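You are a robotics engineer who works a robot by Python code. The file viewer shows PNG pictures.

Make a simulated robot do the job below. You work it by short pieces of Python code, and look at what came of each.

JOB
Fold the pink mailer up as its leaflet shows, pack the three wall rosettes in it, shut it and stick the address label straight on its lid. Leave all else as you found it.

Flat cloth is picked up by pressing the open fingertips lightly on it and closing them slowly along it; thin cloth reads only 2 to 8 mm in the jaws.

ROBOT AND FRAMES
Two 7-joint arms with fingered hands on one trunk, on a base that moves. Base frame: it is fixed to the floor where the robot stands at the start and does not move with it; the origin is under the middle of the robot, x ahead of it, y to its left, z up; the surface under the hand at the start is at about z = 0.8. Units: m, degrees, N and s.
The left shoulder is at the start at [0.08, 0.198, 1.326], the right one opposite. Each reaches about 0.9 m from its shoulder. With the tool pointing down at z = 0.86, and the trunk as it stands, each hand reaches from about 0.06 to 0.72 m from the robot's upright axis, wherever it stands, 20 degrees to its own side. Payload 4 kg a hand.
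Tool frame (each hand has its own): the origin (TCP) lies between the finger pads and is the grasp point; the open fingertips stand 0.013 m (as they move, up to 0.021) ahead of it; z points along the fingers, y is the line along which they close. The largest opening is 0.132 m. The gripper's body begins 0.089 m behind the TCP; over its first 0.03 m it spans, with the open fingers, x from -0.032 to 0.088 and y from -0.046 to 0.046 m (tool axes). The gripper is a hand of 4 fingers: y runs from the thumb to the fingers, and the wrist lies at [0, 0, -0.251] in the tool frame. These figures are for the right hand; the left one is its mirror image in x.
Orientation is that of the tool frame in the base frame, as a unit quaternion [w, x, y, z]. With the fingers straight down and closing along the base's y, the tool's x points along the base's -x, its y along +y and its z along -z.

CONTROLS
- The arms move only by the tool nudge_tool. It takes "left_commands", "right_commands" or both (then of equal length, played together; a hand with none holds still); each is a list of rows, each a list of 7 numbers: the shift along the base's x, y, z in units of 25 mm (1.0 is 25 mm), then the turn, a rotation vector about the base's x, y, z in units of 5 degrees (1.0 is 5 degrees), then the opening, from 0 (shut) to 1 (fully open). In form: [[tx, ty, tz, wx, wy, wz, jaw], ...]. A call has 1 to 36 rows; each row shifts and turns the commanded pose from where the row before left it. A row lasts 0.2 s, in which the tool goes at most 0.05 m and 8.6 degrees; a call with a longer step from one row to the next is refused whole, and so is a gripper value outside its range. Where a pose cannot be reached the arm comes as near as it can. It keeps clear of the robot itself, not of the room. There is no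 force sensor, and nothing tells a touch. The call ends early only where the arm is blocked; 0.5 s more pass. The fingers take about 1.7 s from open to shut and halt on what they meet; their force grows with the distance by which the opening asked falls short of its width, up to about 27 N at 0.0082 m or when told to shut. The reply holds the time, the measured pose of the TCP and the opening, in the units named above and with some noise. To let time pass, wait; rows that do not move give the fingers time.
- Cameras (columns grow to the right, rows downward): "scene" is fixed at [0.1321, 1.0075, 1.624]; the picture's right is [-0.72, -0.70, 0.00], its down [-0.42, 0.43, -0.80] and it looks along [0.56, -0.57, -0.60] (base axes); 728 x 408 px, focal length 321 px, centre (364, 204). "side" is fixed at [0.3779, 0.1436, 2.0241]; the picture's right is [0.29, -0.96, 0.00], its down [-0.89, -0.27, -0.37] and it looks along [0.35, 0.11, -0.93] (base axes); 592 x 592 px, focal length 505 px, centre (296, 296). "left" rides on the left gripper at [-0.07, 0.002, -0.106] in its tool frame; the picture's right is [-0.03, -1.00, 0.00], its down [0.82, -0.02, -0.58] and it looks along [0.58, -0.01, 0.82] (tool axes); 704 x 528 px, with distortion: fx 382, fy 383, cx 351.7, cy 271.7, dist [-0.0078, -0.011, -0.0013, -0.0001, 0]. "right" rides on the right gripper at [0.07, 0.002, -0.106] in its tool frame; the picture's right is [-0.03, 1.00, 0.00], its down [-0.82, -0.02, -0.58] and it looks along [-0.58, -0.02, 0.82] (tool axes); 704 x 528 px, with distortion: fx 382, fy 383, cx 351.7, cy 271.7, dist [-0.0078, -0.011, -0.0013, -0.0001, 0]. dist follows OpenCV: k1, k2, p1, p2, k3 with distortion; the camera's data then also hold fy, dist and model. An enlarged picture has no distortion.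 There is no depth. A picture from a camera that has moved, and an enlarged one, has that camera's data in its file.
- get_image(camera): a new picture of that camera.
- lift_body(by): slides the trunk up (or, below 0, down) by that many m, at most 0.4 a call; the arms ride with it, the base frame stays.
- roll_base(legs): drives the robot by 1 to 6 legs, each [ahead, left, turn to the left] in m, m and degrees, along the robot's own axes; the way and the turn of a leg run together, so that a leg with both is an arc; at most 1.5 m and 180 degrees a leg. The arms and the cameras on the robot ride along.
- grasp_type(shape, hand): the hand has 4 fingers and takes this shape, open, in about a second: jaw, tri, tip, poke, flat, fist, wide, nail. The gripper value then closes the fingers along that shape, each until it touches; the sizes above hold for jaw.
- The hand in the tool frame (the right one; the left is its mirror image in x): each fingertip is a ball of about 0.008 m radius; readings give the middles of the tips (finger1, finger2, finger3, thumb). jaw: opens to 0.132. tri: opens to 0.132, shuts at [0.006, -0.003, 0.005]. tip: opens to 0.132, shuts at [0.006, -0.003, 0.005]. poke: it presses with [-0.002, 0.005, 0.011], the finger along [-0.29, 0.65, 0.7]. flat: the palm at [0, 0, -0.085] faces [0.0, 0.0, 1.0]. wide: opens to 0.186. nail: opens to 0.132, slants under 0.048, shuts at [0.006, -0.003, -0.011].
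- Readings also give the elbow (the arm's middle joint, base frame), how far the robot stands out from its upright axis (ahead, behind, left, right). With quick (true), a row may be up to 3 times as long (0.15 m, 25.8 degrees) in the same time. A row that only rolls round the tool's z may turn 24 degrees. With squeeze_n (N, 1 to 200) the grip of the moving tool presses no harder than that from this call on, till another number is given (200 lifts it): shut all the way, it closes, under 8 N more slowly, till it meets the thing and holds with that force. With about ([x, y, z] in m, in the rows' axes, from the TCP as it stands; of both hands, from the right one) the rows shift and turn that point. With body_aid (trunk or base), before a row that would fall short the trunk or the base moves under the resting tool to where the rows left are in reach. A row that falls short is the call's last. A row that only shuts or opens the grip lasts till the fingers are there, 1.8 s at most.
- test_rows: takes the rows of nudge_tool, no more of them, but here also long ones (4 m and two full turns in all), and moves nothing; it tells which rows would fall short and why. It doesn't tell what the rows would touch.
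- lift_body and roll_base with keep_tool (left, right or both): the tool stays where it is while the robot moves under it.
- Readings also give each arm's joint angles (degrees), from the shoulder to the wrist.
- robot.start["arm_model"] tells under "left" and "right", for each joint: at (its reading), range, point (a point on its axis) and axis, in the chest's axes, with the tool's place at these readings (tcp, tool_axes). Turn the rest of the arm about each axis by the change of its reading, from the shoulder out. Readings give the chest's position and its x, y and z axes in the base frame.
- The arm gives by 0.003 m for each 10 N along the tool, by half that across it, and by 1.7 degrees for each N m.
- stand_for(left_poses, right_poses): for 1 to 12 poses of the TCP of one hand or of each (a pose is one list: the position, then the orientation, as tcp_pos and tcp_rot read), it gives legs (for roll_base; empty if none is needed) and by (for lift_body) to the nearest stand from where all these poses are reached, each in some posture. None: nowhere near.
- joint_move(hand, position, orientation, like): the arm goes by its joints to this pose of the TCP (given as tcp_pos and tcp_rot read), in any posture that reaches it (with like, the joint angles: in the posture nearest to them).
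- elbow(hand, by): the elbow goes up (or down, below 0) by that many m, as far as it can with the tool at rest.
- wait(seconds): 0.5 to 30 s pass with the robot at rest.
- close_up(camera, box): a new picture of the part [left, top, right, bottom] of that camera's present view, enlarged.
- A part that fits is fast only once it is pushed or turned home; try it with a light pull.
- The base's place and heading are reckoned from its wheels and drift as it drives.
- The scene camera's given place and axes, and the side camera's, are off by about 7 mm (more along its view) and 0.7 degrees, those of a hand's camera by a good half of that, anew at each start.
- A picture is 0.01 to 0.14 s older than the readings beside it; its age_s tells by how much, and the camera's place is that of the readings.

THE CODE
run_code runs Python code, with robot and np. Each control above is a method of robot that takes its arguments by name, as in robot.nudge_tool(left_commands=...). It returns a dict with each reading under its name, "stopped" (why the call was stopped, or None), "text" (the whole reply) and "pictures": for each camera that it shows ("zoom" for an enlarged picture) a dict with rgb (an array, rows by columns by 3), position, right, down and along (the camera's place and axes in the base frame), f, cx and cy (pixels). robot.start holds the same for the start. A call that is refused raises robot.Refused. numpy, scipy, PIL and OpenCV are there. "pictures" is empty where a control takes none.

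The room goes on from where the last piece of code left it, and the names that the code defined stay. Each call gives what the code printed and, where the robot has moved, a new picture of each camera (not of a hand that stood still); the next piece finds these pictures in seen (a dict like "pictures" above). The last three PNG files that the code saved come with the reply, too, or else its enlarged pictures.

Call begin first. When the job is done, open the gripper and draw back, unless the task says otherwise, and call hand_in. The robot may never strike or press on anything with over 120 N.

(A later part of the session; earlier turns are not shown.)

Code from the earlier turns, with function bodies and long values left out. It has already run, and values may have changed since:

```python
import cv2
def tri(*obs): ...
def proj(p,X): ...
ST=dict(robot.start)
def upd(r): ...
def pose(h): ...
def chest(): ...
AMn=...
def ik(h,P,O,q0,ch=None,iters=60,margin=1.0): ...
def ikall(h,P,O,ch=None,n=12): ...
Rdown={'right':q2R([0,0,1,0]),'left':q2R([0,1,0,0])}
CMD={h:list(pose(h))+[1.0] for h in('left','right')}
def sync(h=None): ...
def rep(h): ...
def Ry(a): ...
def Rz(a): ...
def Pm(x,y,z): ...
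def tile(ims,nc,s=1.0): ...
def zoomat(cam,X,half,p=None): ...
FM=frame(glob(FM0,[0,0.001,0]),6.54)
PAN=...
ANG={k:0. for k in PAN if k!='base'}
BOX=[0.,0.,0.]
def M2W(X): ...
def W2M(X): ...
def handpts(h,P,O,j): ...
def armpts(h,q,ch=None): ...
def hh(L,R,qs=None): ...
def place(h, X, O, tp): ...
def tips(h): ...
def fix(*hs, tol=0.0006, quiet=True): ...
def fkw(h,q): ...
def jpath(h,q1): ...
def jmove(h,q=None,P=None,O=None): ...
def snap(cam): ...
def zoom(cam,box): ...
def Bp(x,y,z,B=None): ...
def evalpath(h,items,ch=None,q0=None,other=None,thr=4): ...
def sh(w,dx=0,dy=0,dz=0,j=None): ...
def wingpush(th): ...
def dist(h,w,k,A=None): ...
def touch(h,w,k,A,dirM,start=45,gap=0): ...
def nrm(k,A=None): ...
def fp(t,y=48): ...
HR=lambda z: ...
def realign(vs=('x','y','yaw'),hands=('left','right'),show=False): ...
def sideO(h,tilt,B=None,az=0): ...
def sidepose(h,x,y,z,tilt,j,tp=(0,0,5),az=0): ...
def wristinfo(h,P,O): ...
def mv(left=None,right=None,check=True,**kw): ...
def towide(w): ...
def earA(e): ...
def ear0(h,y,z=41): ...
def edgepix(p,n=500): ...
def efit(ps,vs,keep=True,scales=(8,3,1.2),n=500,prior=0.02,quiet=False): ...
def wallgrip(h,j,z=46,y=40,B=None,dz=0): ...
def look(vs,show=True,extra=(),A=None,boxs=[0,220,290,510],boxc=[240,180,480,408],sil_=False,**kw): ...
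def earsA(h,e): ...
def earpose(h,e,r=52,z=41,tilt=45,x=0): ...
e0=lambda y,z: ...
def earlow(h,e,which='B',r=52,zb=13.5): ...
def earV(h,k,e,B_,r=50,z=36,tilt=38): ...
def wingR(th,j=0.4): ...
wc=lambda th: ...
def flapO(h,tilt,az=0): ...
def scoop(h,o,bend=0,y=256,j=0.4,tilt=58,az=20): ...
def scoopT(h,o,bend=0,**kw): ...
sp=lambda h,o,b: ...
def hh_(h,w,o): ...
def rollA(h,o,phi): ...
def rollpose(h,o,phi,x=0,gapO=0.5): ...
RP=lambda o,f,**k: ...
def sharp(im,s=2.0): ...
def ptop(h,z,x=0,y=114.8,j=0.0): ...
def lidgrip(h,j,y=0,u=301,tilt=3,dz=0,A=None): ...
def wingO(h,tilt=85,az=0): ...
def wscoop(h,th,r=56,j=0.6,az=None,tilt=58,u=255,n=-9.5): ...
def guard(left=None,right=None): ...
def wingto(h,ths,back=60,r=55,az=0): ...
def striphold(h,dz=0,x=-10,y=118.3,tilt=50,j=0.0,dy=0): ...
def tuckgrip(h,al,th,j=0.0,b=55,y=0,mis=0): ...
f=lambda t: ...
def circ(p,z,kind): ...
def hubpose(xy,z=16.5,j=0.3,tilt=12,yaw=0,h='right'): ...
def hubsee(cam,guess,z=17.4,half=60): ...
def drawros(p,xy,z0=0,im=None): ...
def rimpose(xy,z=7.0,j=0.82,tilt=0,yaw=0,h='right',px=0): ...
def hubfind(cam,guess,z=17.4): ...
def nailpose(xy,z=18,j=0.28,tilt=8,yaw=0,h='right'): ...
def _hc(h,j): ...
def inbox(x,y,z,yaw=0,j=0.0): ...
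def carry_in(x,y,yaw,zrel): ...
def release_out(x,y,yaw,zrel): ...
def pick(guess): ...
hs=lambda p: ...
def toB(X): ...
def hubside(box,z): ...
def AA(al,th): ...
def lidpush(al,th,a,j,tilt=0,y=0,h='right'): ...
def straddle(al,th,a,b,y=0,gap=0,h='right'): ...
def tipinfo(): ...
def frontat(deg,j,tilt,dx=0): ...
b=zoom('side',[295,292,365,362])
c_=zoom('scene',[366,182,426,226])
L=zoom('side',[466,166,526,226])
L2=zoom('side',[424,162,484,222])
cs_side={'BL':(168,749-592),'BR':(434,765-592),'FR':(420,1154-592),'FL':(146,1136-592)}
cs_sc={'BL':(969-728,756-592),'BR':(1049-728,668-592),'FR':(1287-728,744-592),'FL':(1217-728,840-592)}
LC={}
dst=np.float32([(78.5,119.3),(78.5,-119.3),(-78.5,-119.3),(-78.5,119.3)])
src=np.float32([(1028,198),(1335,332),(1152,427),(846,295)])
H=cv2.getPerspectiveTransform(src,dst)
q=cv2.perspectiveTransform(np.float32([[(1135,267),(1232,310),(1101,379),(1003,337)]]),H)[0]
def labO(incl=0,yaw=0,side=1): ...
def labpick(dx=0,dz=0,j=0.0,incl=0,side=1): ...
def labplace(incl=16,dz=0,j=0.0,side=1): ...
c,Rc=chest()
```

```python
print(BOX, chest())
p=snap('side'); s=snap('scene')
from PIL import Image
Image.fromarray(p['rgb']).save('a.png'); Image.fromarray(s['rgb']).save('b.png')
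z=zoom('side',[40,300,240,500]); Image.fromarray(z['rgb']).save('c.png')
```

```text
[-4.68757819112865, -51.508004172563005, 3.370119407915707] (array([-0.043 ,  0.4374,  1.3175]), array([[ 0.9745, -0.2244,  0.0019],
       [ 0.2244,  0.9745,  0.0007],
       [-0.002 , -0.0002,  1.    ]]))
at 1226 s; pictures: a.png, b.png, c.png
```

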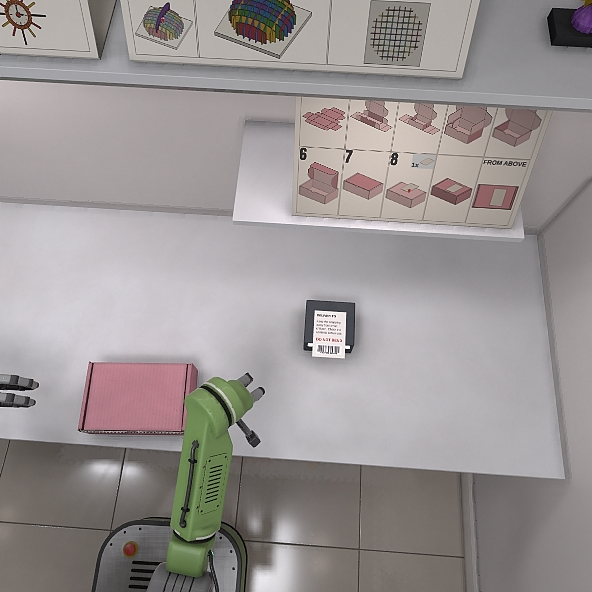

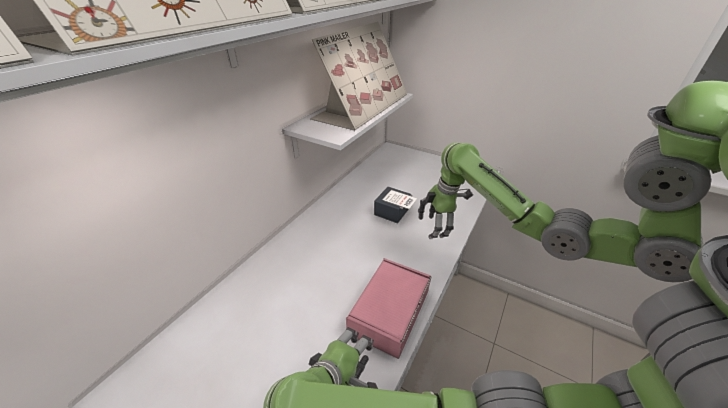

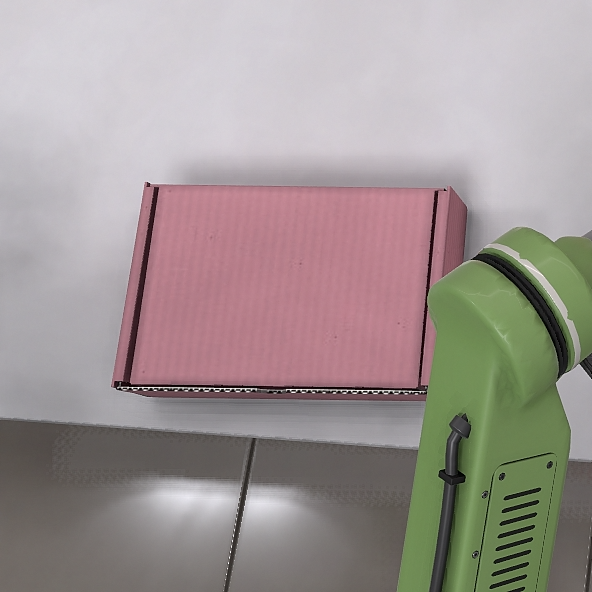

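```python
z=zoom('side',[380,130,540,230]); Image.fromarray(z['rgb']).save('a.png')
z2=zoom('side',[280,280,380,380]); Image.fromarray(z2['rgb']).save('b.png')
z3=zoom('scene',[350,170,450,230]); Image.fromarray(z3['rgb']).save('c.png')
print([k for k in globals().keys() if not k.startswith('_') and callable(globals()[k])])
```

```text
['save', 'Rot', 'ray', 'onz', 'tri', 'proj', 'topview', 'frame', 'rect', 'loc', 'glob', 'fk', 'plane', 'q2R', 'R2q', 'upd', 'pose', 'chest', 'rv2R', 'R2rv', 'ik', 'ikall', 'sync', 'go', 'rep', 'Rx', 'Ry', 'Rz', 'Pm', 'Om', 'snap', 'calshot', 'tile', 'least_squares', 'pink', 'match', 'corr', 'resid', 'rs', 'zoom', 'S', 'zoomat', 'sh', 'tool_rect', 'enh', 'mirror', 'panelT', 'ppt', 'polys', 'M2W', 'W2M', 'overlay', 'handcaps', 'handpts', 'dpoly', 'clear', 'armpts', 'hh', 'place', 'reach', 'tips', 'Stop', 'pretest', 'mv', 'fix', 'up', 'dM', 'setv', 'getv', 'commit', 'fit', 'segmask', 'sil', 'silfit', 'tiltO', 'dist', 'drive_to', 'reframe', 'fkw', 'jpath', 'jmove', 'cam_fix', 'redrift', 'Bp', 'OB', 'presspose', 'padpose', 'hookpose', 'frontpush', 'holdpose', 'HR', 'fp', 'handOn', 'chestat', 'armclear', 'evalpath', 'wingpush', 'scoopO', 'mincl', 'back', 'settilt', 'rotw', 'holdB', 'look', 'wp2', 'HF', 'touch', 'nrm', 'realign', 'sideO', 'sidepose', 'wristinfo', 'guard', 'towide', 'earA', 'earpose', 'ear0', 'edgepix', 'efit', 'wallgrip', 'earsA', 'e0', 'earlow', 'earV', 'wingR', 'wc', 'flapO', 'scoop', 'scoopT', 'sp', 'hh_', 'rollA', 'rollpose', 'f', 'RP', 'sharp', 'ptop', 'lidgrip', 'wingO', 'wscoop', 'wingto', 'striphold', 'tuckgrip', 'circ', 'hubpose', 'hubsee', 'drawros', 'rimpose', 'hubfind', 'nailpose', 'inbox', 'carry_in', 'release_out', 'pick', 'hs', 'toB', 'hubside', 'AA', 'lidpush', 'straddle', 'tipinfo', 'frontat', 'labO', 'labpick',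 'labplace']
at 1226 s; pictures: a.png, b.png, c.png
```

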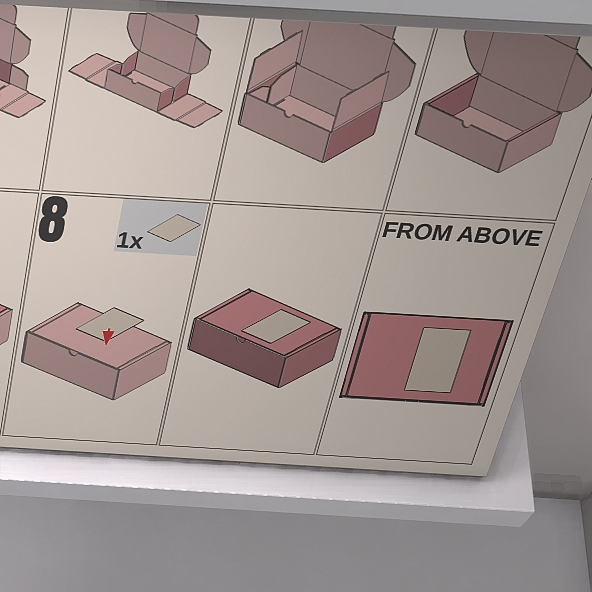

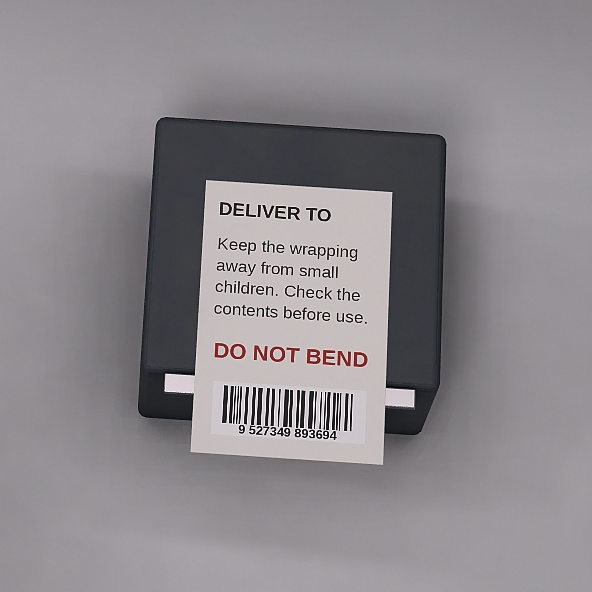

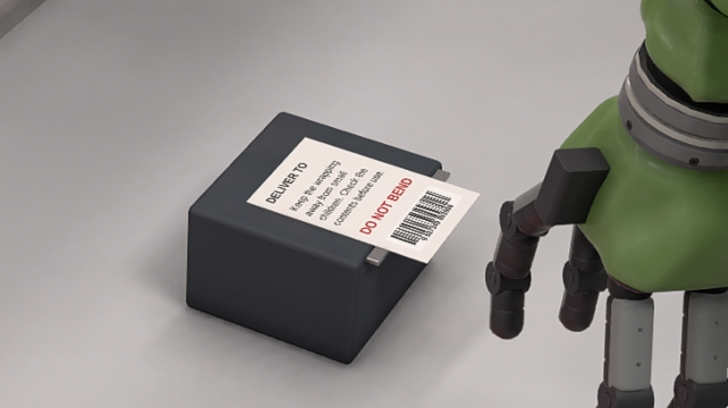

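```python
print(AMn['right']['rng'].tolist()); print(AMn['left']['rng'].tolist())
print(W2M(chest()[0]), ST['right_joint angles'], ST['left_joint angles'])
print({k:v for k,v in ST.items() if k not in('text','pictures')})
for k in ['lid','base','front']:
    if k in PAN: print(k,PAN[k])
print(list(PAN.keys()), ANG)
```

```text
[[-107.0, 107.0], [-66.0, 124.0], [-26.0, 95.0], [2.0, 147.0], [-164.0, 164.0], [-164.0, 164.0], [-172.0, 172.0]]
[[-107.0, 107.0], [-66.0, 124.0], [-26.0, 95.0], [2.0, 147.0], [-164.0, 164.0], [-164.0, 164.0], [-172.0, 172.0]]
[-523.8311  -43.4821  517.5   ] [7.7, -25.9, 86.2, 56.1, 51.4, -134.8, -91.7] [24.8, -6.1, 75.8, 23.0, 102.7, -140.6, -48.8]
{'stopped': None, 't': 1225.7, 'left_tcp_pos': [0.403, 0.7421, 0.9437], 'left_tcp_rot': [0.42, 0.898, 0.117, 0.054], 'left_grip_width': 0.0123, 'left_shape': 'jaw', 'left_fingertips': [[-0.0181, 0.0144, 0.0052], [0.0184, 0.0139, 0.0046], [0.0177, -0.0146, 0.0048], [-0.0182, -0.0134, 0.0049]], 'left_joint angles': [24.8, -6.1, 75.8, 23.0, 102.7, -140.6, -48.8], 'left_elbow': [0.1081, 0.7407, 1.1291], 'right_tcp_pos': [0.501, 0.3072, 0.9703], 'right_tcp_rot': [0.085, -0.481, 0.872, -0.025], 'right_grip_width': 0.0662, 'right_shape': 'jaw', 'right_fingertips': [[0.018, 0.0414, 0.0054], [-0.0175, 0.0407, 0.0045], [-0.0181, -0.0409, 0.0067], [0.0176, -0.0403, 0.0053]], 'right_joint angles': [7.7, -25.9, 86.2, 56.1, 51.4, -134.8, -91.7], 'right_elbow': [0.1674, 0.2703, 1.1106], 'trunk travel left (down, up)': [-0.731, 0.109], 'robot x, y, heading': [-0.0454, 0.4331, 13.1], 'stands out': [0.564, 0.275, 0.445, 0.321], 'chest position': [-0.043, 0.4374, 1.3175], 'chest axes': [[0.9745, 0.2244, -0.002], [-0.2244, 0.9745, -0.0002], [0.0019, 0.0007, 1.0]], 'arm_model': {'left': {'at': [46.43, -25.51, 91.78, 51.86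, 105.81, 163.92, 149.35], 'range': [[-107.0, 107.0], [-66.0, 124.0], [-26.0, 95.0], [2.0, 147.0], [-164.0, 164.0], [-164.0, 164.0], [-172.0, 172.0]], 'point': [[0.0765, 0.1953, 0.1007], [0.0767, 0.1955, 0.0006], [0.0273, 0.1433, -0.1511], [0.1433, 0.2653, -0.1852], [0.2143, 0.34, -0.1707], [0.3402, 0.4724, -0.0723], [0.3405, 0.4725, -0.1423]], 'axis': [[-0.0025, -0.0015, 1.0], [0.7246, -0.6892, 0.0007], [0.7246, -0.6892, 0.0007], [0.7246, -0.6892, 0.0007], [-0.6066, -0.6382, -0.4741], [-0.747, -0.4424, 0.4963], [-0.0039, -0.0022, 1.0]], 'slides': [False, False, False, False, False, False, False], 'tcp': [0.3412, 0.4729, -0.3237], 'tool_axes': [[-1.0, 0.0002, -0.0039], [0.0002, 1.0, 0.0022], [0.0039, 0.0022, -1.0]]}, 'right': {'at': [-28.07, 55.55, 23.97, 38.33, 106.98, 162.64, 45.06], 'range': [[-107.0, 107.0], [-66.0, 124.0], [-26.0, 95.0], [2.0, 147.0], [-164.0, 164.0], [-164.0, 164.0], [-172.0, 172.0]], 'point': [[0.0765, -0.1997, 0.1001], [0.0768, -0.1996, 0.0], [0.1992, -0.1343, -0.0946], [0.3507, -0.0535, -0.0892], [0.4417, -0.005, -0.0751], [0.6033, 0.0812, 0.0223], [0.6036, 0.0814, -0.0477]], 'axis': [[0.0025, 0.0015, -1.0], [0.4705, -0.8824, -0.0002], [0.4705, -0.8824, -0.0002], [0.4705, -0.8824, -0.0002], [0.779, 0.4153, 0.4697], [0.6138, 0.6141, -0.4961], [0.0041, 0.0025, -1.0]], 'slides': [False, False, False, False, False, False, False], 'tcp': [0.6043, 0.0818, -0.229], 'tool_axes': [[-1.0, 0.0002, -0.0041], [0.0002, 1.0, 0.0025], [0.0041, 0.0025, -1.0]]}}, "right joints allow a turn about the tool's z of": [270.0, -100.0], "left joints allow a turn about the tool's z of": [150.0, -230.0], 'taken': '', 'right hand out of reach, approached as far as the arm can': 'row 1', 'stopped in row 25 (left hand)': "the arm was blocked (arm near the robot's body); the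 commanded pose is now the measured one", 'stopped in row 22 (left hand)': "the arm was blocked (arm near the robot's body); the commanded pose is now the measured one", 'stopped in row 12 (right hand)': "the arm was blocked (arm near the robot's body); the commanded pose is now the measured one"}
lid ('B', (154, 0), (0, -1, 0), [(154, -107), (154, 107), (303.5, 107), (303.5, -107)])
base (None, None, None, [(-77, -118), (77, -118), (77, 118), (-77, 118)])
['base', 'F', 'B', 'lid', 'tuck', 'eFL', 'eBL', 'oL', 'sL', 'iL', 'wL', 'eFR', 'eBR', 'oR', 'sR', 'iR', 'wR'] {'F': 89, 'B': 88, 'lid': 93, 'tuck': 88, 'eFL': 89.5514193540348, 'eBL': 84.61661546178497, 'oL': 90, 'sL': 90, 'iL': 90, 'wL': 90, 'eFR': 94.24376185348186, 'eBR': 90, 'oR': 90, 'sR': 90, 'iR': 90, 'wR': 90}
at 1226 s; pictures: none, as the robot has not moved
```

```python
def chFM(x,y,z,hd=0): return (Pm(x,y,z),FM[1]@Rz(hd))
def tabclear(h,q,ch):
    X,r=armpts(h,q,ch); d=np.where(X[:,0]>-112,X[:,2],np.hypot(X[:,0]+112,np.maximum(X[:,2],0)))-r; return d.min()
for side in (1,-1):
  for ch_ in [(-680,-130,520),(-680,-130,450),(-680,-130,380),(-620,-130,520),(-620,-130,450),(-680,-200,480),(-640,-200,520)]:
    ch=chFM(*ch_); w=labpick(side=side)
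    sols=ikall('right',w[0],w[1],ch,n=14)
    sols=sorted(sols,key=lambda q:q[5])
    print(side,ch_,[ (q.astype(int).tolist(),int(tabclear('right',q,ch))) for q in (sols[:1]+sols[-1:])])
```

```text
1 (-680, -130, 520) []
1 (-680, -130, 450) [([18, 27, 27, 14, 148, -33, 45], 43), ([18, 36, -6, 47, -61, 26, -135], 42)]
1 (-680, -130, 380) [([18, 16, 55, 4, 137, -28, 54], 44), ([18, 35, -13, 70, -103, 21, -87], 35)]
1 (-620, -130, 520) [([20, 23, 28, 3, 160, -47, 38], 39), ([20, 22, 10, 33, -51, 37, -153], 39)]
1 (-620, -130, 450) [([20, 8, 27, 45, 122, -26, 70], 38), ([20, 5, 58, 3, -51, 36, -152], 41)]
1 (-680, -200, 480) [([10, 43, -23, 51, 158, -25, 33], 38), ([10, 44, -25, 51, -34, 25, -160], 35)]
1 (-640, -200, 520) [([11, 26, 0, 41, 162, -30, 31], 41), ([11, 20, 21, 19, -31, 36, -171], 36)]
-1 (-680, -130, 520) []
-1 (-680, -130, 450) [([18, 27, 29, 9, 151, -35, -137], 35), ([18, 27, 20, 24, -52, 30, 34], 39)]
-1 (-680, -130, 380) [([18, 35, -14, 71, 87, -21, -76], 34), ([18, 16, 55, 3, -56, 28, 40], 39)]
-1 (-620, -130, 520) [([20, 20, 22, 19, 154, -41, -138], 41), ([20, 20, 26, 11, -46, 44, 17], 35)]
-1 (-620, -130, 450) [([20, 5, 36, 36, 128, -28, -116], 36), ([20, 4, 40, 32, -64, 28, 47], 38)]
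-1 (-680, -200, 480) [([10, 34, -5, 43, 157, -25, -147], 42), ([10, 29, 26, 4, -29, 38, 6], 38)]
-1 (-640, -200, 520) [([11, 33, -15, 49, 161, -29, -149], 38), ([11, 20, 20, 20, -31, 36, 9], 34)]
at 1226 s; pictures: none, as the robot has not moved
```

```python
def labpin(x=48,y=-20,dz=0,lean=25,az=0,j=0.0):
    # left hand, two tips across the label (tool x along box y), leaning back by lean, whole hand yawed by az
    O=FM[1]@Rz(BOX[2]+az)@Ry(-lean)@Rz(-90)@Rdown['left']
    # lower pair of tips: choose the one that is lower
    s=1 if (O@np.array([0,1,0]))[2]<0 else -1
    return (place('left',Bp(x,y,79+8+dz),O,(0,s*(8+66*j),5)),O,j)
def best(h,w,ch,n=10,sgn=None):
    sols=ikall(h,w[0],w[1],ch,n=n)
    if sgn: sols=[q for q in sols if q[5]*sgn>0]
    if not sols: return None
    R=AMn[h]['rng']
    return max(sols,key=lambda q:min(np.min(q[4:]-R[4:,0]),np.min(R[4:,1]-q[4:]),(q[1]+34)*2))
A93=dict(ANG)
for ch_ in [(-600,-50,600),(-620,-50,560),(-640,-100,520),(-600,50,600),(-580,-150,600),(-660,-100,450),(-620,-200,520)]:
    ch=chFM(*ch_)
    out=[]
    for side in (1,-1):
        for sg in(1,-1):
            q=best('right',labplace(20,side=side),ch,sgn=sg); out.append((side,None if q is None else q.astype(int).tolist()))
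    ql=best('left',labpin(lean=30),ch)
    print(ch_,out,'L',None if ql is None else ql.astype(int).tolist())
for lean in(10,20,30,40):
    print(lean,[hh(labpin(lean=lean),labplace(20,side=s)) for s in(1,-1)])
```

```text
(-600, -50, 600) [(1, [-34, 5, -25, 105, 110, 39, 57]), (1, [-34, 3, -21, 103, -50, -39, -103]), (-1, [-34, 5, -25, 105, 110, 39, -123]), (-1, [-34, -2, -12, 99, -50, -39, 76])] L [-26, 26, 4, 64, 8, -81, -125]
(-620, -50, 560) [(1, [-32, -2, -7, 102, 120, 42, 43]), (1, [-32, 7, -25, 111, -39, -42, -115]), (-1, [-32, -41, 94, 12, 78, 31, -82]), (-1, [-32, -12, 11, 92, -40, -41, 66])] L [-25, 38, -12, 74, 140, 88, 4]
(-640, -100, 520) [(1, [-37, 8, -13, 105, 119, 52, 37]), (1, [-37, -33, 92, 15, -69, -37, -81]), (-1, [-37, -8, 20, 86, 117, 50, -140]), (-1, [-37, -6, 15, 89, -36, -51, 66])] L [-19, 28, 11, 67, 17, -93, -130]
(-600, 50, 600) [(1, [-14, -21, 13, 92, 138, 20, 34]), (1, [-14, -16, 2, 98, -30, -21, -137]), (-1, [-14, -20, 9, 94, 138, 20, -146]), (-1, [-14, -10, -10, 105, -29, -21, 42])] L [-36, 41, 0, 45, 0, -75, -114]
(-580, -150, 600) [(1, [-50, 13, -25, 96, 98, 55, 64]), (1, [-50, 14, -25, 96, -53, -55, -87]), (-1, [-50, -6, 15, 74, 97, 55, -114]), (-1, [-50, 5, -8, 88, -52, -55, 93])] L [-16, -1, 44, 50, 11, -76, -137]
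(-660, -100, 450) [(1, [-35, 17, -22, 117, 125, 61, 22]), (1, [-35, -5, 22, 92, -24, -59, -124]), (-1, [-35, -31, 79, 45, 116, 45, -134]), (-1, [-35, 19, -25, 118, -22, -61, 54])] L [-19, 39, 2, 74, 22, -105, -127]
(-620, -200, 520) [(1, [-50, -11, 52, 47, 99, 57, 60]), (1, [-50, 7, 9, 81, -42, -62, -99]), (-1, [-50, -13, 58, 40, 98, 56, -117]), (-1, [-50, 12, -2, 87, -41, -63, 81])] L [-9, -1, 81, 8, 12, -69, -147]
10 [(29.0, 'prox-+', 'tip--'), (29.0, 'prox++', 'tip-+')]
20 [(20.8, 'prox++', 'tip+-'), (20.8, 'prox++', 'tip-+')]
30 [(10.7, 'prox-+', 'tip--'), (10.7, 'prox++', 'tip-+')]
40 [(-6.2, 'palm', 'mid+-'), (-6.2, 'palm', 'mid-+')]
at 1226 s; pictures: none, as the robot has not moved
```

```python
print(np.degrees(np.arctan2(FM[1][1,0],FM[1][0,0])))
upd(robot.lift_body(by=0.08)); upd(robot.wait(seconds=0.5)); sync()
def base_by(dx,dy):
    x,y,h=ST['robot x, y, heading']; d=Rz(h).T@(FM[1]@np.array([dx,dy,0])/1000)
    r=upd(robot.roll_base(legs=[[float(d[0]),float(d[1]),0]])); print(r['stopped'],r['robot x, y, heading'])
    upd(robot.wait(seconds=1.5)); sync(); print(W2M(chest()[0]).round(1))
base_by(-16,-337)
rep('left');rep('right')
```

```text
12.440000000000003
None [0.0131, 0.105, 12.7]
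[-539.3 -381.5  598. ]
left M: [ -39.1 -182.7  223.2] err [0. 0. 0.] aerr [0. 0. 0.] w 0.0123 q [  25   -6   76   22  102 -140  -49]
right M: [ -37.9 -628.7  251.2] err [0. 0. 0.] aerr [0. 0. 0.] w 0.0662 q [   8  -26   86   56   52 -135  -92]
at 1232 s; pictures: scene, right, left, side
```

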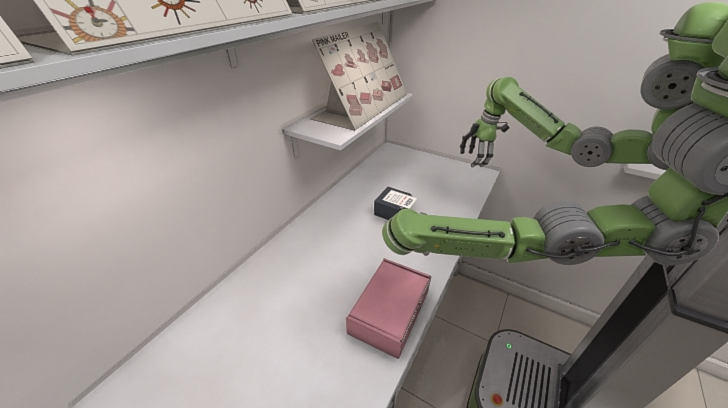

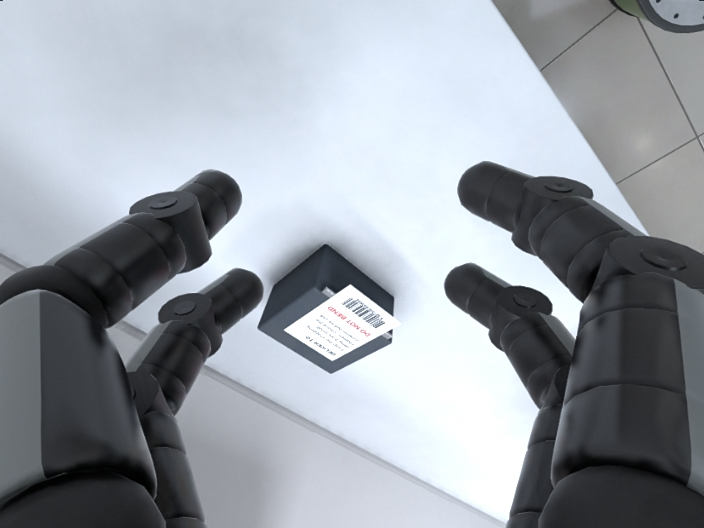

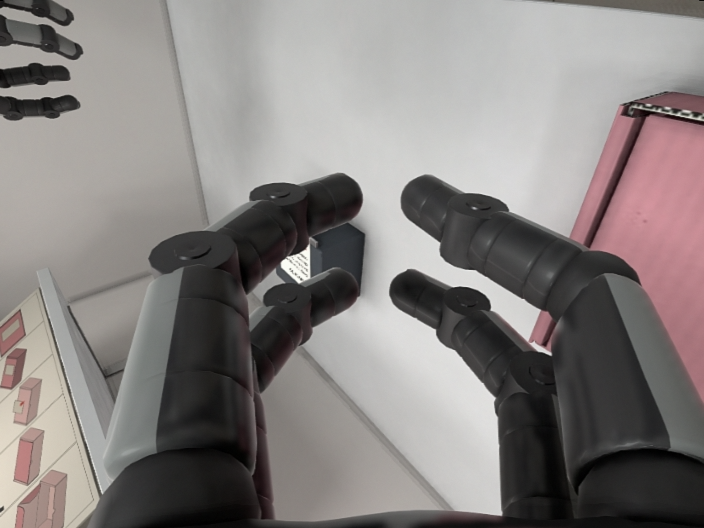

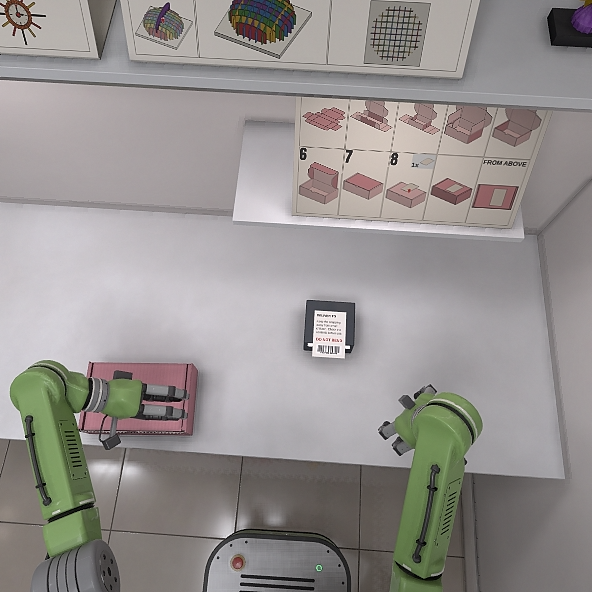

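```python
zr=zoomat('right',Pm(170,-480,78),70); Image.fromarray(zr['rgb']).save('a.png')
LC=np.array([[115,-442.5,77.8],[115,-518,77.8],[229,-518,77.8],[229,-442.5,77.8]])
print(proj(zr,M2W(LC)).round(1))
w=labpick(dx=-60,dz=180,j=0.5,side=1)
for q in ikall('right',w[0],w[1],n=14):
    if q[5]>0: print(q)
q=best('right',w,None,n=14,sgn=1); print(q); print(jpath('right',q))
w2=labpick(dx=-60,dz=180,j=0.5,side=-1)
q2=best('right',w2,None,n=14,sgn=1); print(q2); print(jpath('right',q2))
```

```text
[[578.1 249.6]
 [384.3 105.9]
 [137.  277.6]
 [320.2 391. ]]
[-20. -14.  10.  99.  99.  24.  68.]
[-20. -16.  14.  97.  98.  23.  70.]
[-20. -11.   5. 102. 100.  24.  67.]
[-20. -30.  43.  77.  83.  23.  86.]
[-20. -49.  94.  26.  39.  32. 129.]
[-20.  -1. -15. 113. 102.  24.  65.]
[-20.   4. -25. 117. 101.  24.  66.]
[[ -40. -631.  251.]
 [  17. -498.  230.]
 [  49. -400.  256.]
 [  66. -357.  300.]
 [  77. -370.  328.]
 [  81. -419.  315.]
 [  64. -477.  256.]]
[ -20.  -11.    5.  102.  100.   24. -113.]
[[ -40. -631.  251.]
 [  14. -498.  239.]
 [  45. -401.  271.]
 [  64. -359.  317.]
 [  76. -371.  344.]
 [  81. -419.  326.]
 [  65. -477.  259.]]
at 1232 s; pictures: a.png
```

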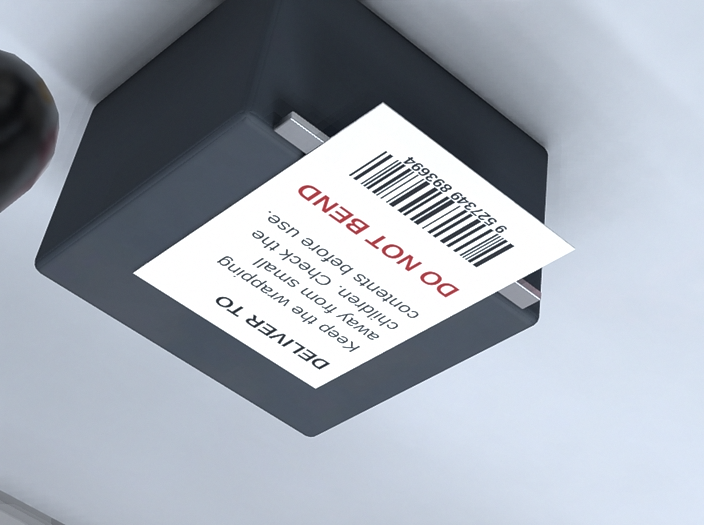

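```python
w=labpick(dx=-70,dz=110,j=0.5,side=1)
q=best('right',w,None,n=14,sgn=1); print(q); 
q0=np.array(ST['right_joint angles']); L=(*pose('left'),0.09)
for t in np.linspace(0,1,9):
    qq=q0+(q-q0)*t; P,O=fkw('right',qq); X,r,n=handpts('right',P,O,0.5)
    print(W2M(P).round(),'minz',round((X[:,2]-r).min()),'maxx',round((X[:,0]+r).max()),hh(L,(P,O,0.5)))
```

```text
[-20.   0. -18. 101.  66.  25. 102.]
[ -40. -631.  251.] minz 230 maxx 13 (370.3, 'tip-+', 'prox-+')
[   2. -547.  215.] minz 190 maxx 40 (289.2, 'tip++', 'mid-+')
[  34. -475.  200.] minz 160 maxx 67 (225.9, 'tip++', 'mid++')
[  58. -421.  199.] minz 154 maxx 101 (199.6, 'tip++', 'tip++')
[  75. -391.  205.] minz 156 maxx 119 (170.4, 'tip++', 'tip+-')
[  84. -385.  212.] minz 174 maxx 121 (150.6, 'tip++', 'mid+-')
[  85. -402.  212.] minz 172 maxx 116 (161.1, 'tip++', 'prox--')
[  76. -436.  204.] minz 140 maxx 97 (192.6, 'tip++', 'prox--')
[  53. -485.  186.] minz 122 maxx 67 (231.2, 'tip-+', 'blk')
at 1232 s; pictures: none, as the robot has not moved
```

```python
w=labpick(dx=-70,dz=130,j=0.5,side=1)
q,e=ik('right',w[0],w[1],q); print(q,e)
jmove('right',q,w[0],w[1])
```

```text
[-20.3359  -0.638  -17.7359 105.3951  76.0316  23.8068  92.3971] 0.00012143579413690673
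None
right M: [  53.  -480.1  207.1] err [0. 0. 0.] aerr [0. 0. 0.] w 0.0662 q [-20  -7  -6 100  76  23  93]
at 1236 s; pictures: scene, right, side
```

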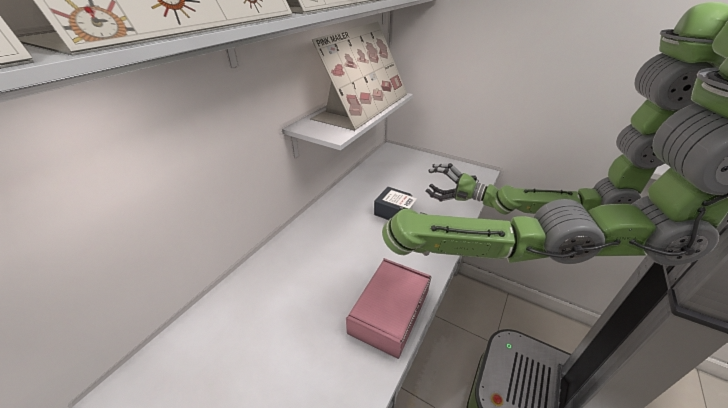

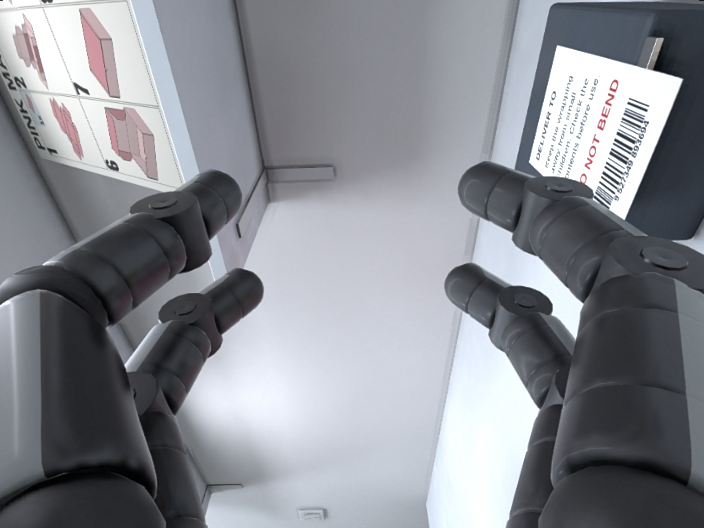

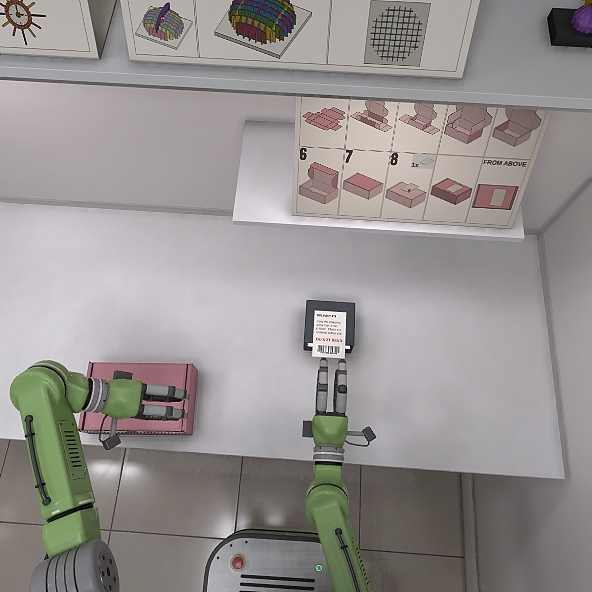

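```python
mv(right=[labpick(dx=-70,dz=80,j=0.25)])
upd(robot.lift_body(by=-0.07)); upd(robot.wait(seconds=0.5)); sync()
mv(right=[labpick(dx=-60,dz=0,j=0.25)]); fix('right'); rep('right'); rep('left')
zr=zoomat('right',Pm(150,-480,78),110); Image.fromarray(zr['rgb']).save('a.png')
print(proj(zr,M2W(LC)).round(1)); print(W2M(zr['position']))
```

```text
right M: [  56.1 -481.4  156. ] err [ 2.1 -1.1 -1.8] aerr [-0.2 -0.1  0.1] w 0.039 q [-20  -2 -10  90  51  27 117]
right M: [  65.4 -480.3   78. ] err [1.4 0.  0.2] aerr [0.1 0.1 0.1] w 0.0322 q [-19   0 -11  86  47  28 122]
right M: [  64.  -481.7   76.5] err [-0.  -1.4 -1.3] aerr [0.1 0.1 0.1] w 0.0322 q [-19   0 -11  86  47  28 122]
left M: [ -40.  -180.6  153.8] err [-0.8  0.4  1.6] aerr [0. 0. 0.] w 0.0123 q [  25   -6   77   21  102 -139  -50]
[[360.8 500.3]
 [346.4 109.6]
 [346.3  15.9]
 [356.  293.2]]
[ -41.7179 -549.1721   76.5879]
at 1241 s; pictures: scene, right, left, side, a.png
```

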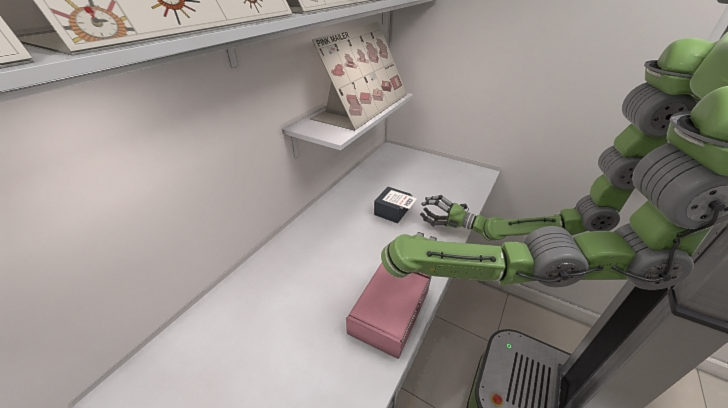

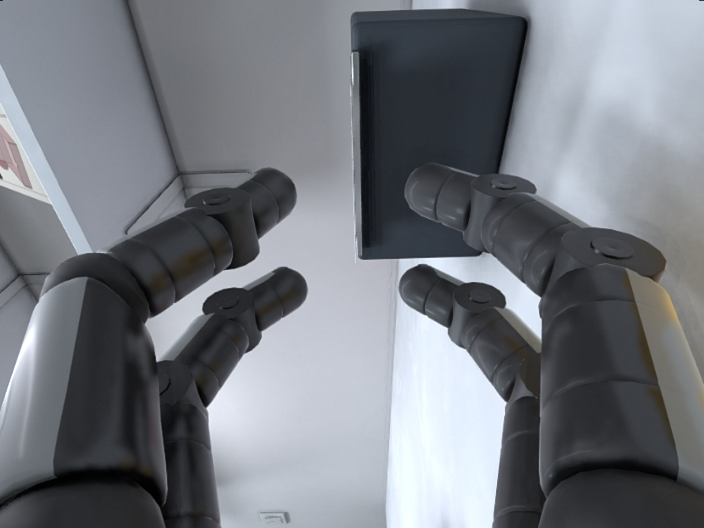

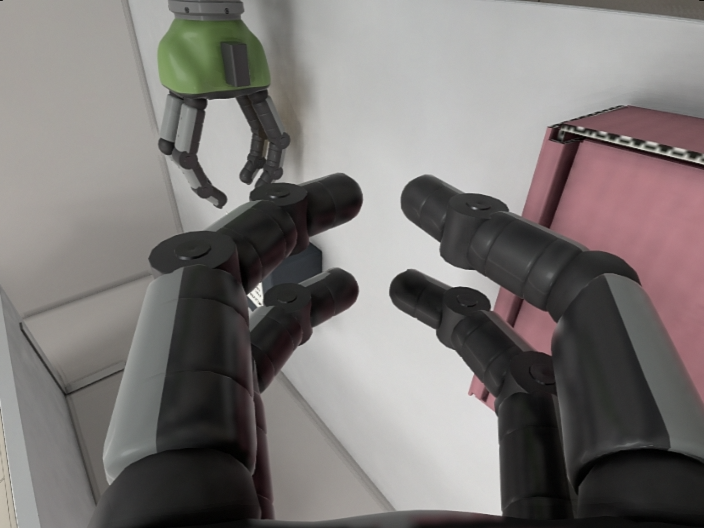

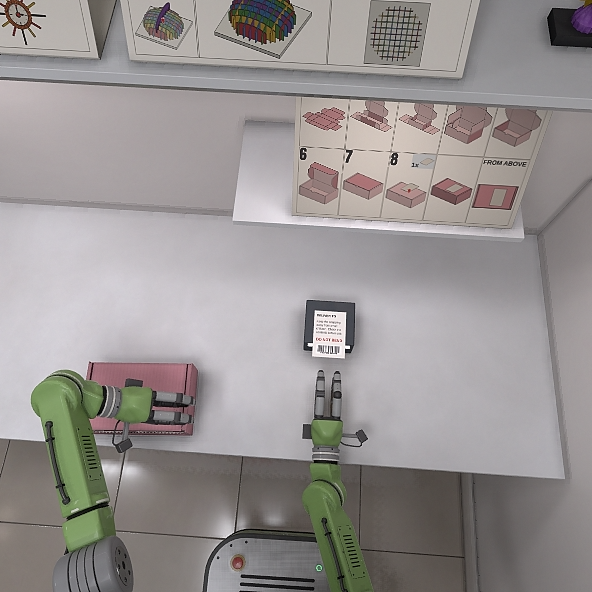

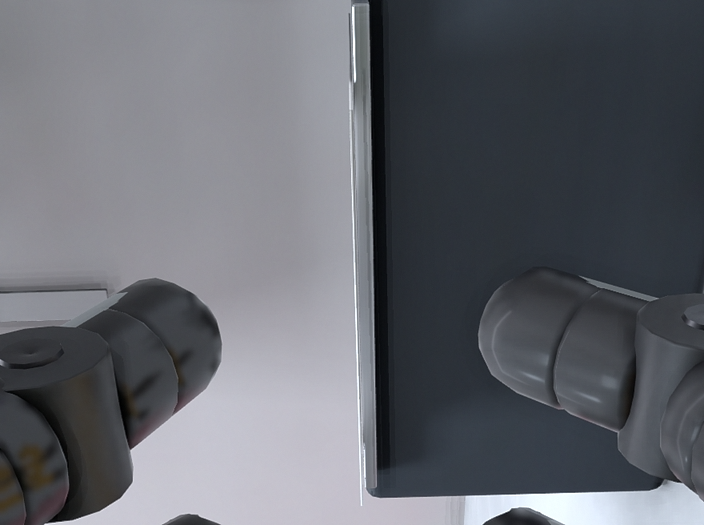

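```python
mv(right=[labpick(dx=-25,dz=0,j=0.14),labpick(dx=-1,dz=0,j=0.14)],step=0.008); fix('right'); rep('right'); print(tips('right').round(1))
zs=zoom('side',[280,300,380,400]); zc=zoom('scene',[366,176,456,232]); zr=zoom('right',[220,40,484,330])
tile([zs['rgb'],zc['rgb'],zr['rgb']],2).save('a.png')
```

```text
right M: [ 122.1 -481.6   75.5] err [-0.9 -1.3 -2.3] aerr [0.1 0.1 0.1] w 0.0186 q [-16  10 -11  75  40  26 130]
right M: [ 122.4 -479.6   78.8] err [-0.6  0.7  1. ] aerr [0.1 0.1 0.1] w 0.0186 q [-16  10 -11  76  41  26 129]
[[ 127.8 -497.3   62. ]
 [ 126.7 -462.1   61.6]
 [ 127.4 -461.6   97. ]
 [ 128.1 -497.4   95.9]]
at 1244 s; pictures: scene, right, side, a.png
```

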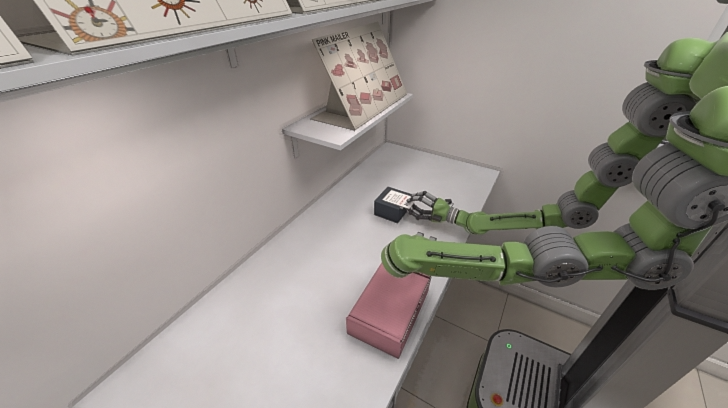

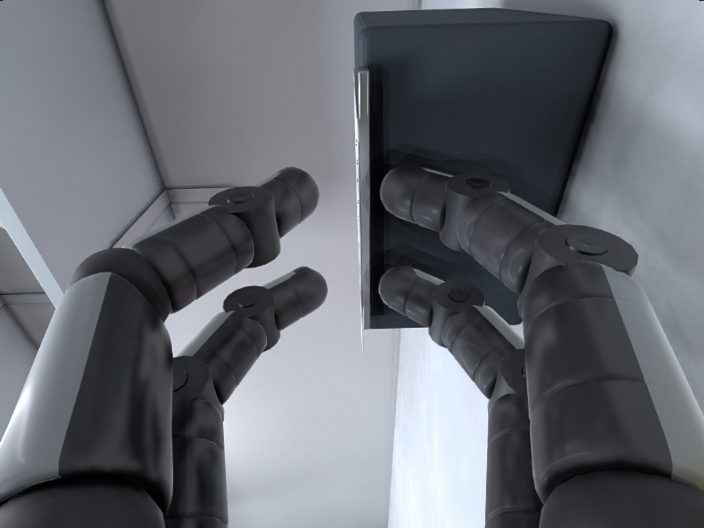

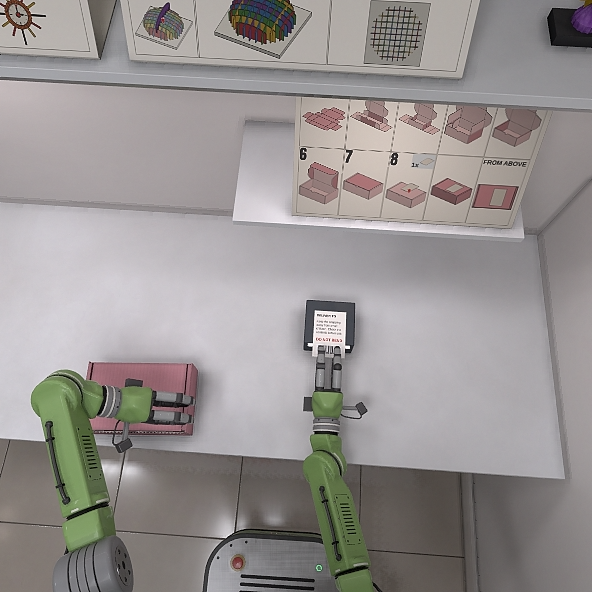

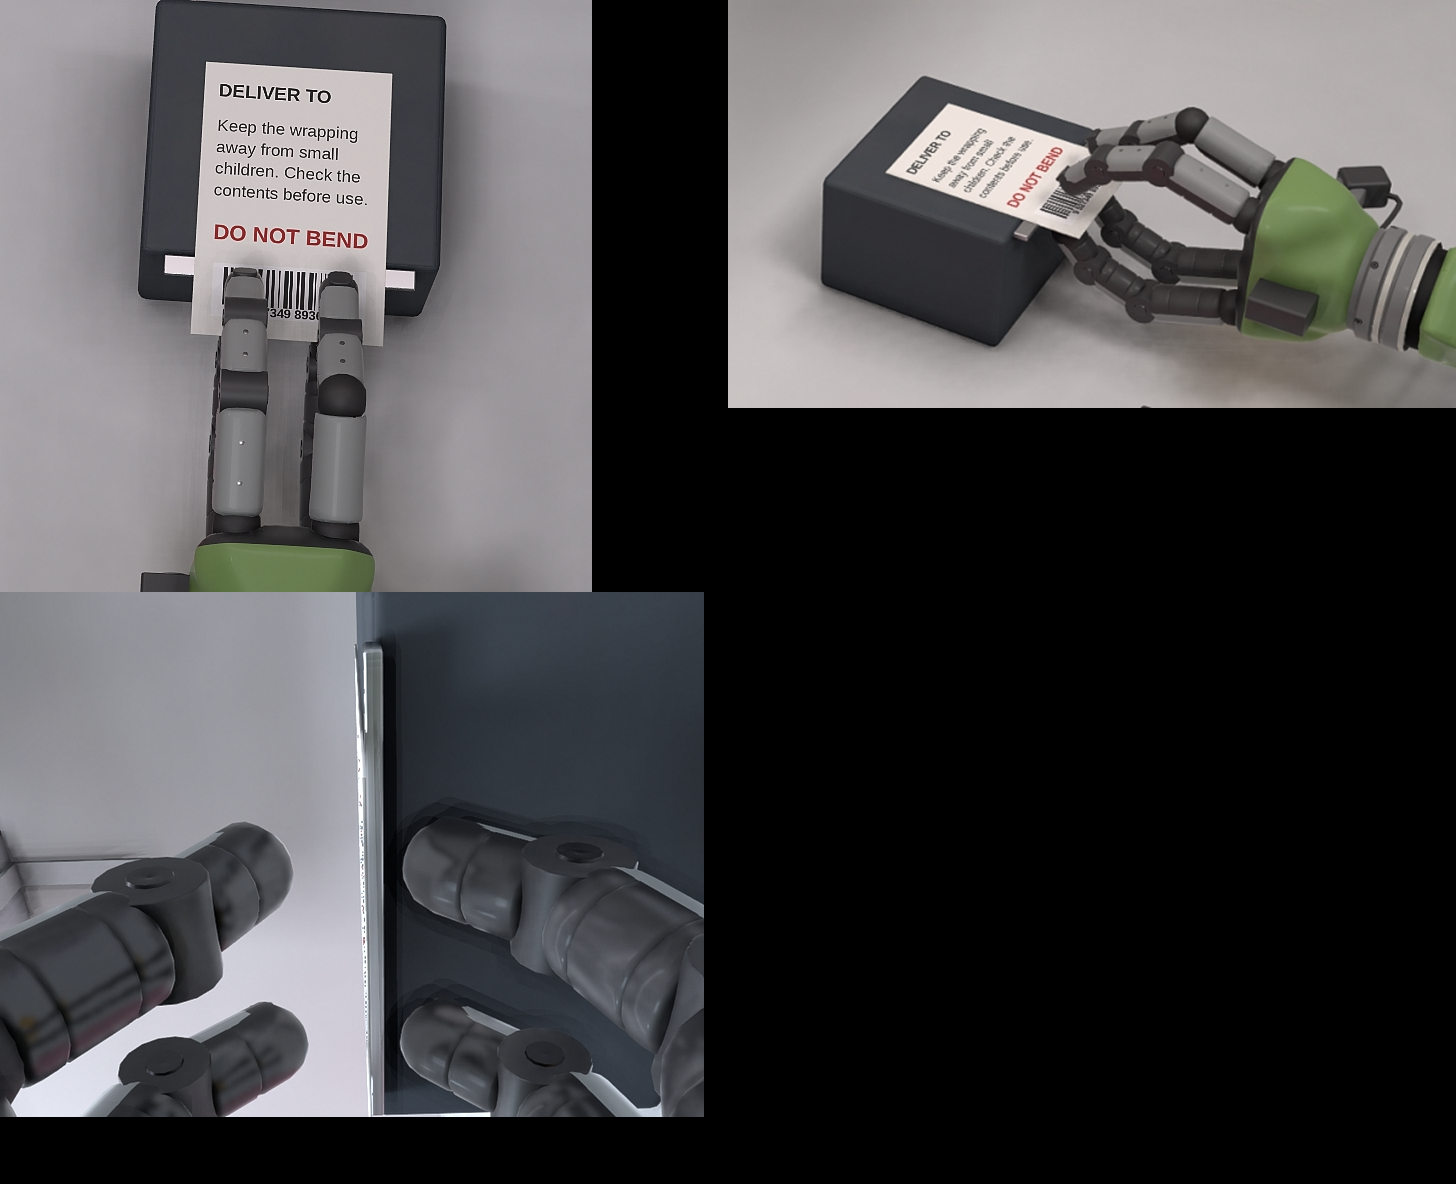

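```python
w=sh(tuple(CMD['right']),0.5,0,-1.9)
mv(right=[w]); upd(robot.wait(seconds=0.5)); rep('right')
mv(right=[(w[0],w[1],0.0)],jstep=0.02); upd(robot.wait(seconds=0.8)); rep('right'); print(tips('right').round(1))
zs=zoom('side',[280,300,380,400]); zc=zoom('scene',[366,176,456,232]); zr=zoom('right',[220,40,484,330])
tile([zs['rgb'],zc['rgb'],zr['rgb']],2).save('a.png')
```

```text
right M: [ 123.2 -479.8   76.3] err [-0.3  0.5  0.4] aerr [0.1 0.1 0.1] w 0.0186 q [-16  10 -11  75  40  26 129]
right M: [ 123.2 -479.8   76.2] err [-0.3  0.5  0.3] aerr [0.1 0.1 0.1] w 0.0186 q [-16  10 -11  75  40  26 129]
right M: [ 123.2 -479.8   76.1] err [-0.3  0.5  0.2] aerr [0.1 0.1 0.1] w 0.005 q [-16  10 -11  75  40  26 129]
right M: [ 123.2 -479.8   76.1] err [-0.3  0.5  0.2] aerr [0.1 0.1 0.1] w 0.0049 q [-16  10 -11  75  40  26 129]
[[ 126.1 -497.8   71.9]
 [ 127.  -462.    70.9]
 [ 126.6 -461.6   80.4]
 [ 126.1 -497.9   82.3]]
at 1248 s; pictures: scene, right, side, a.png
```

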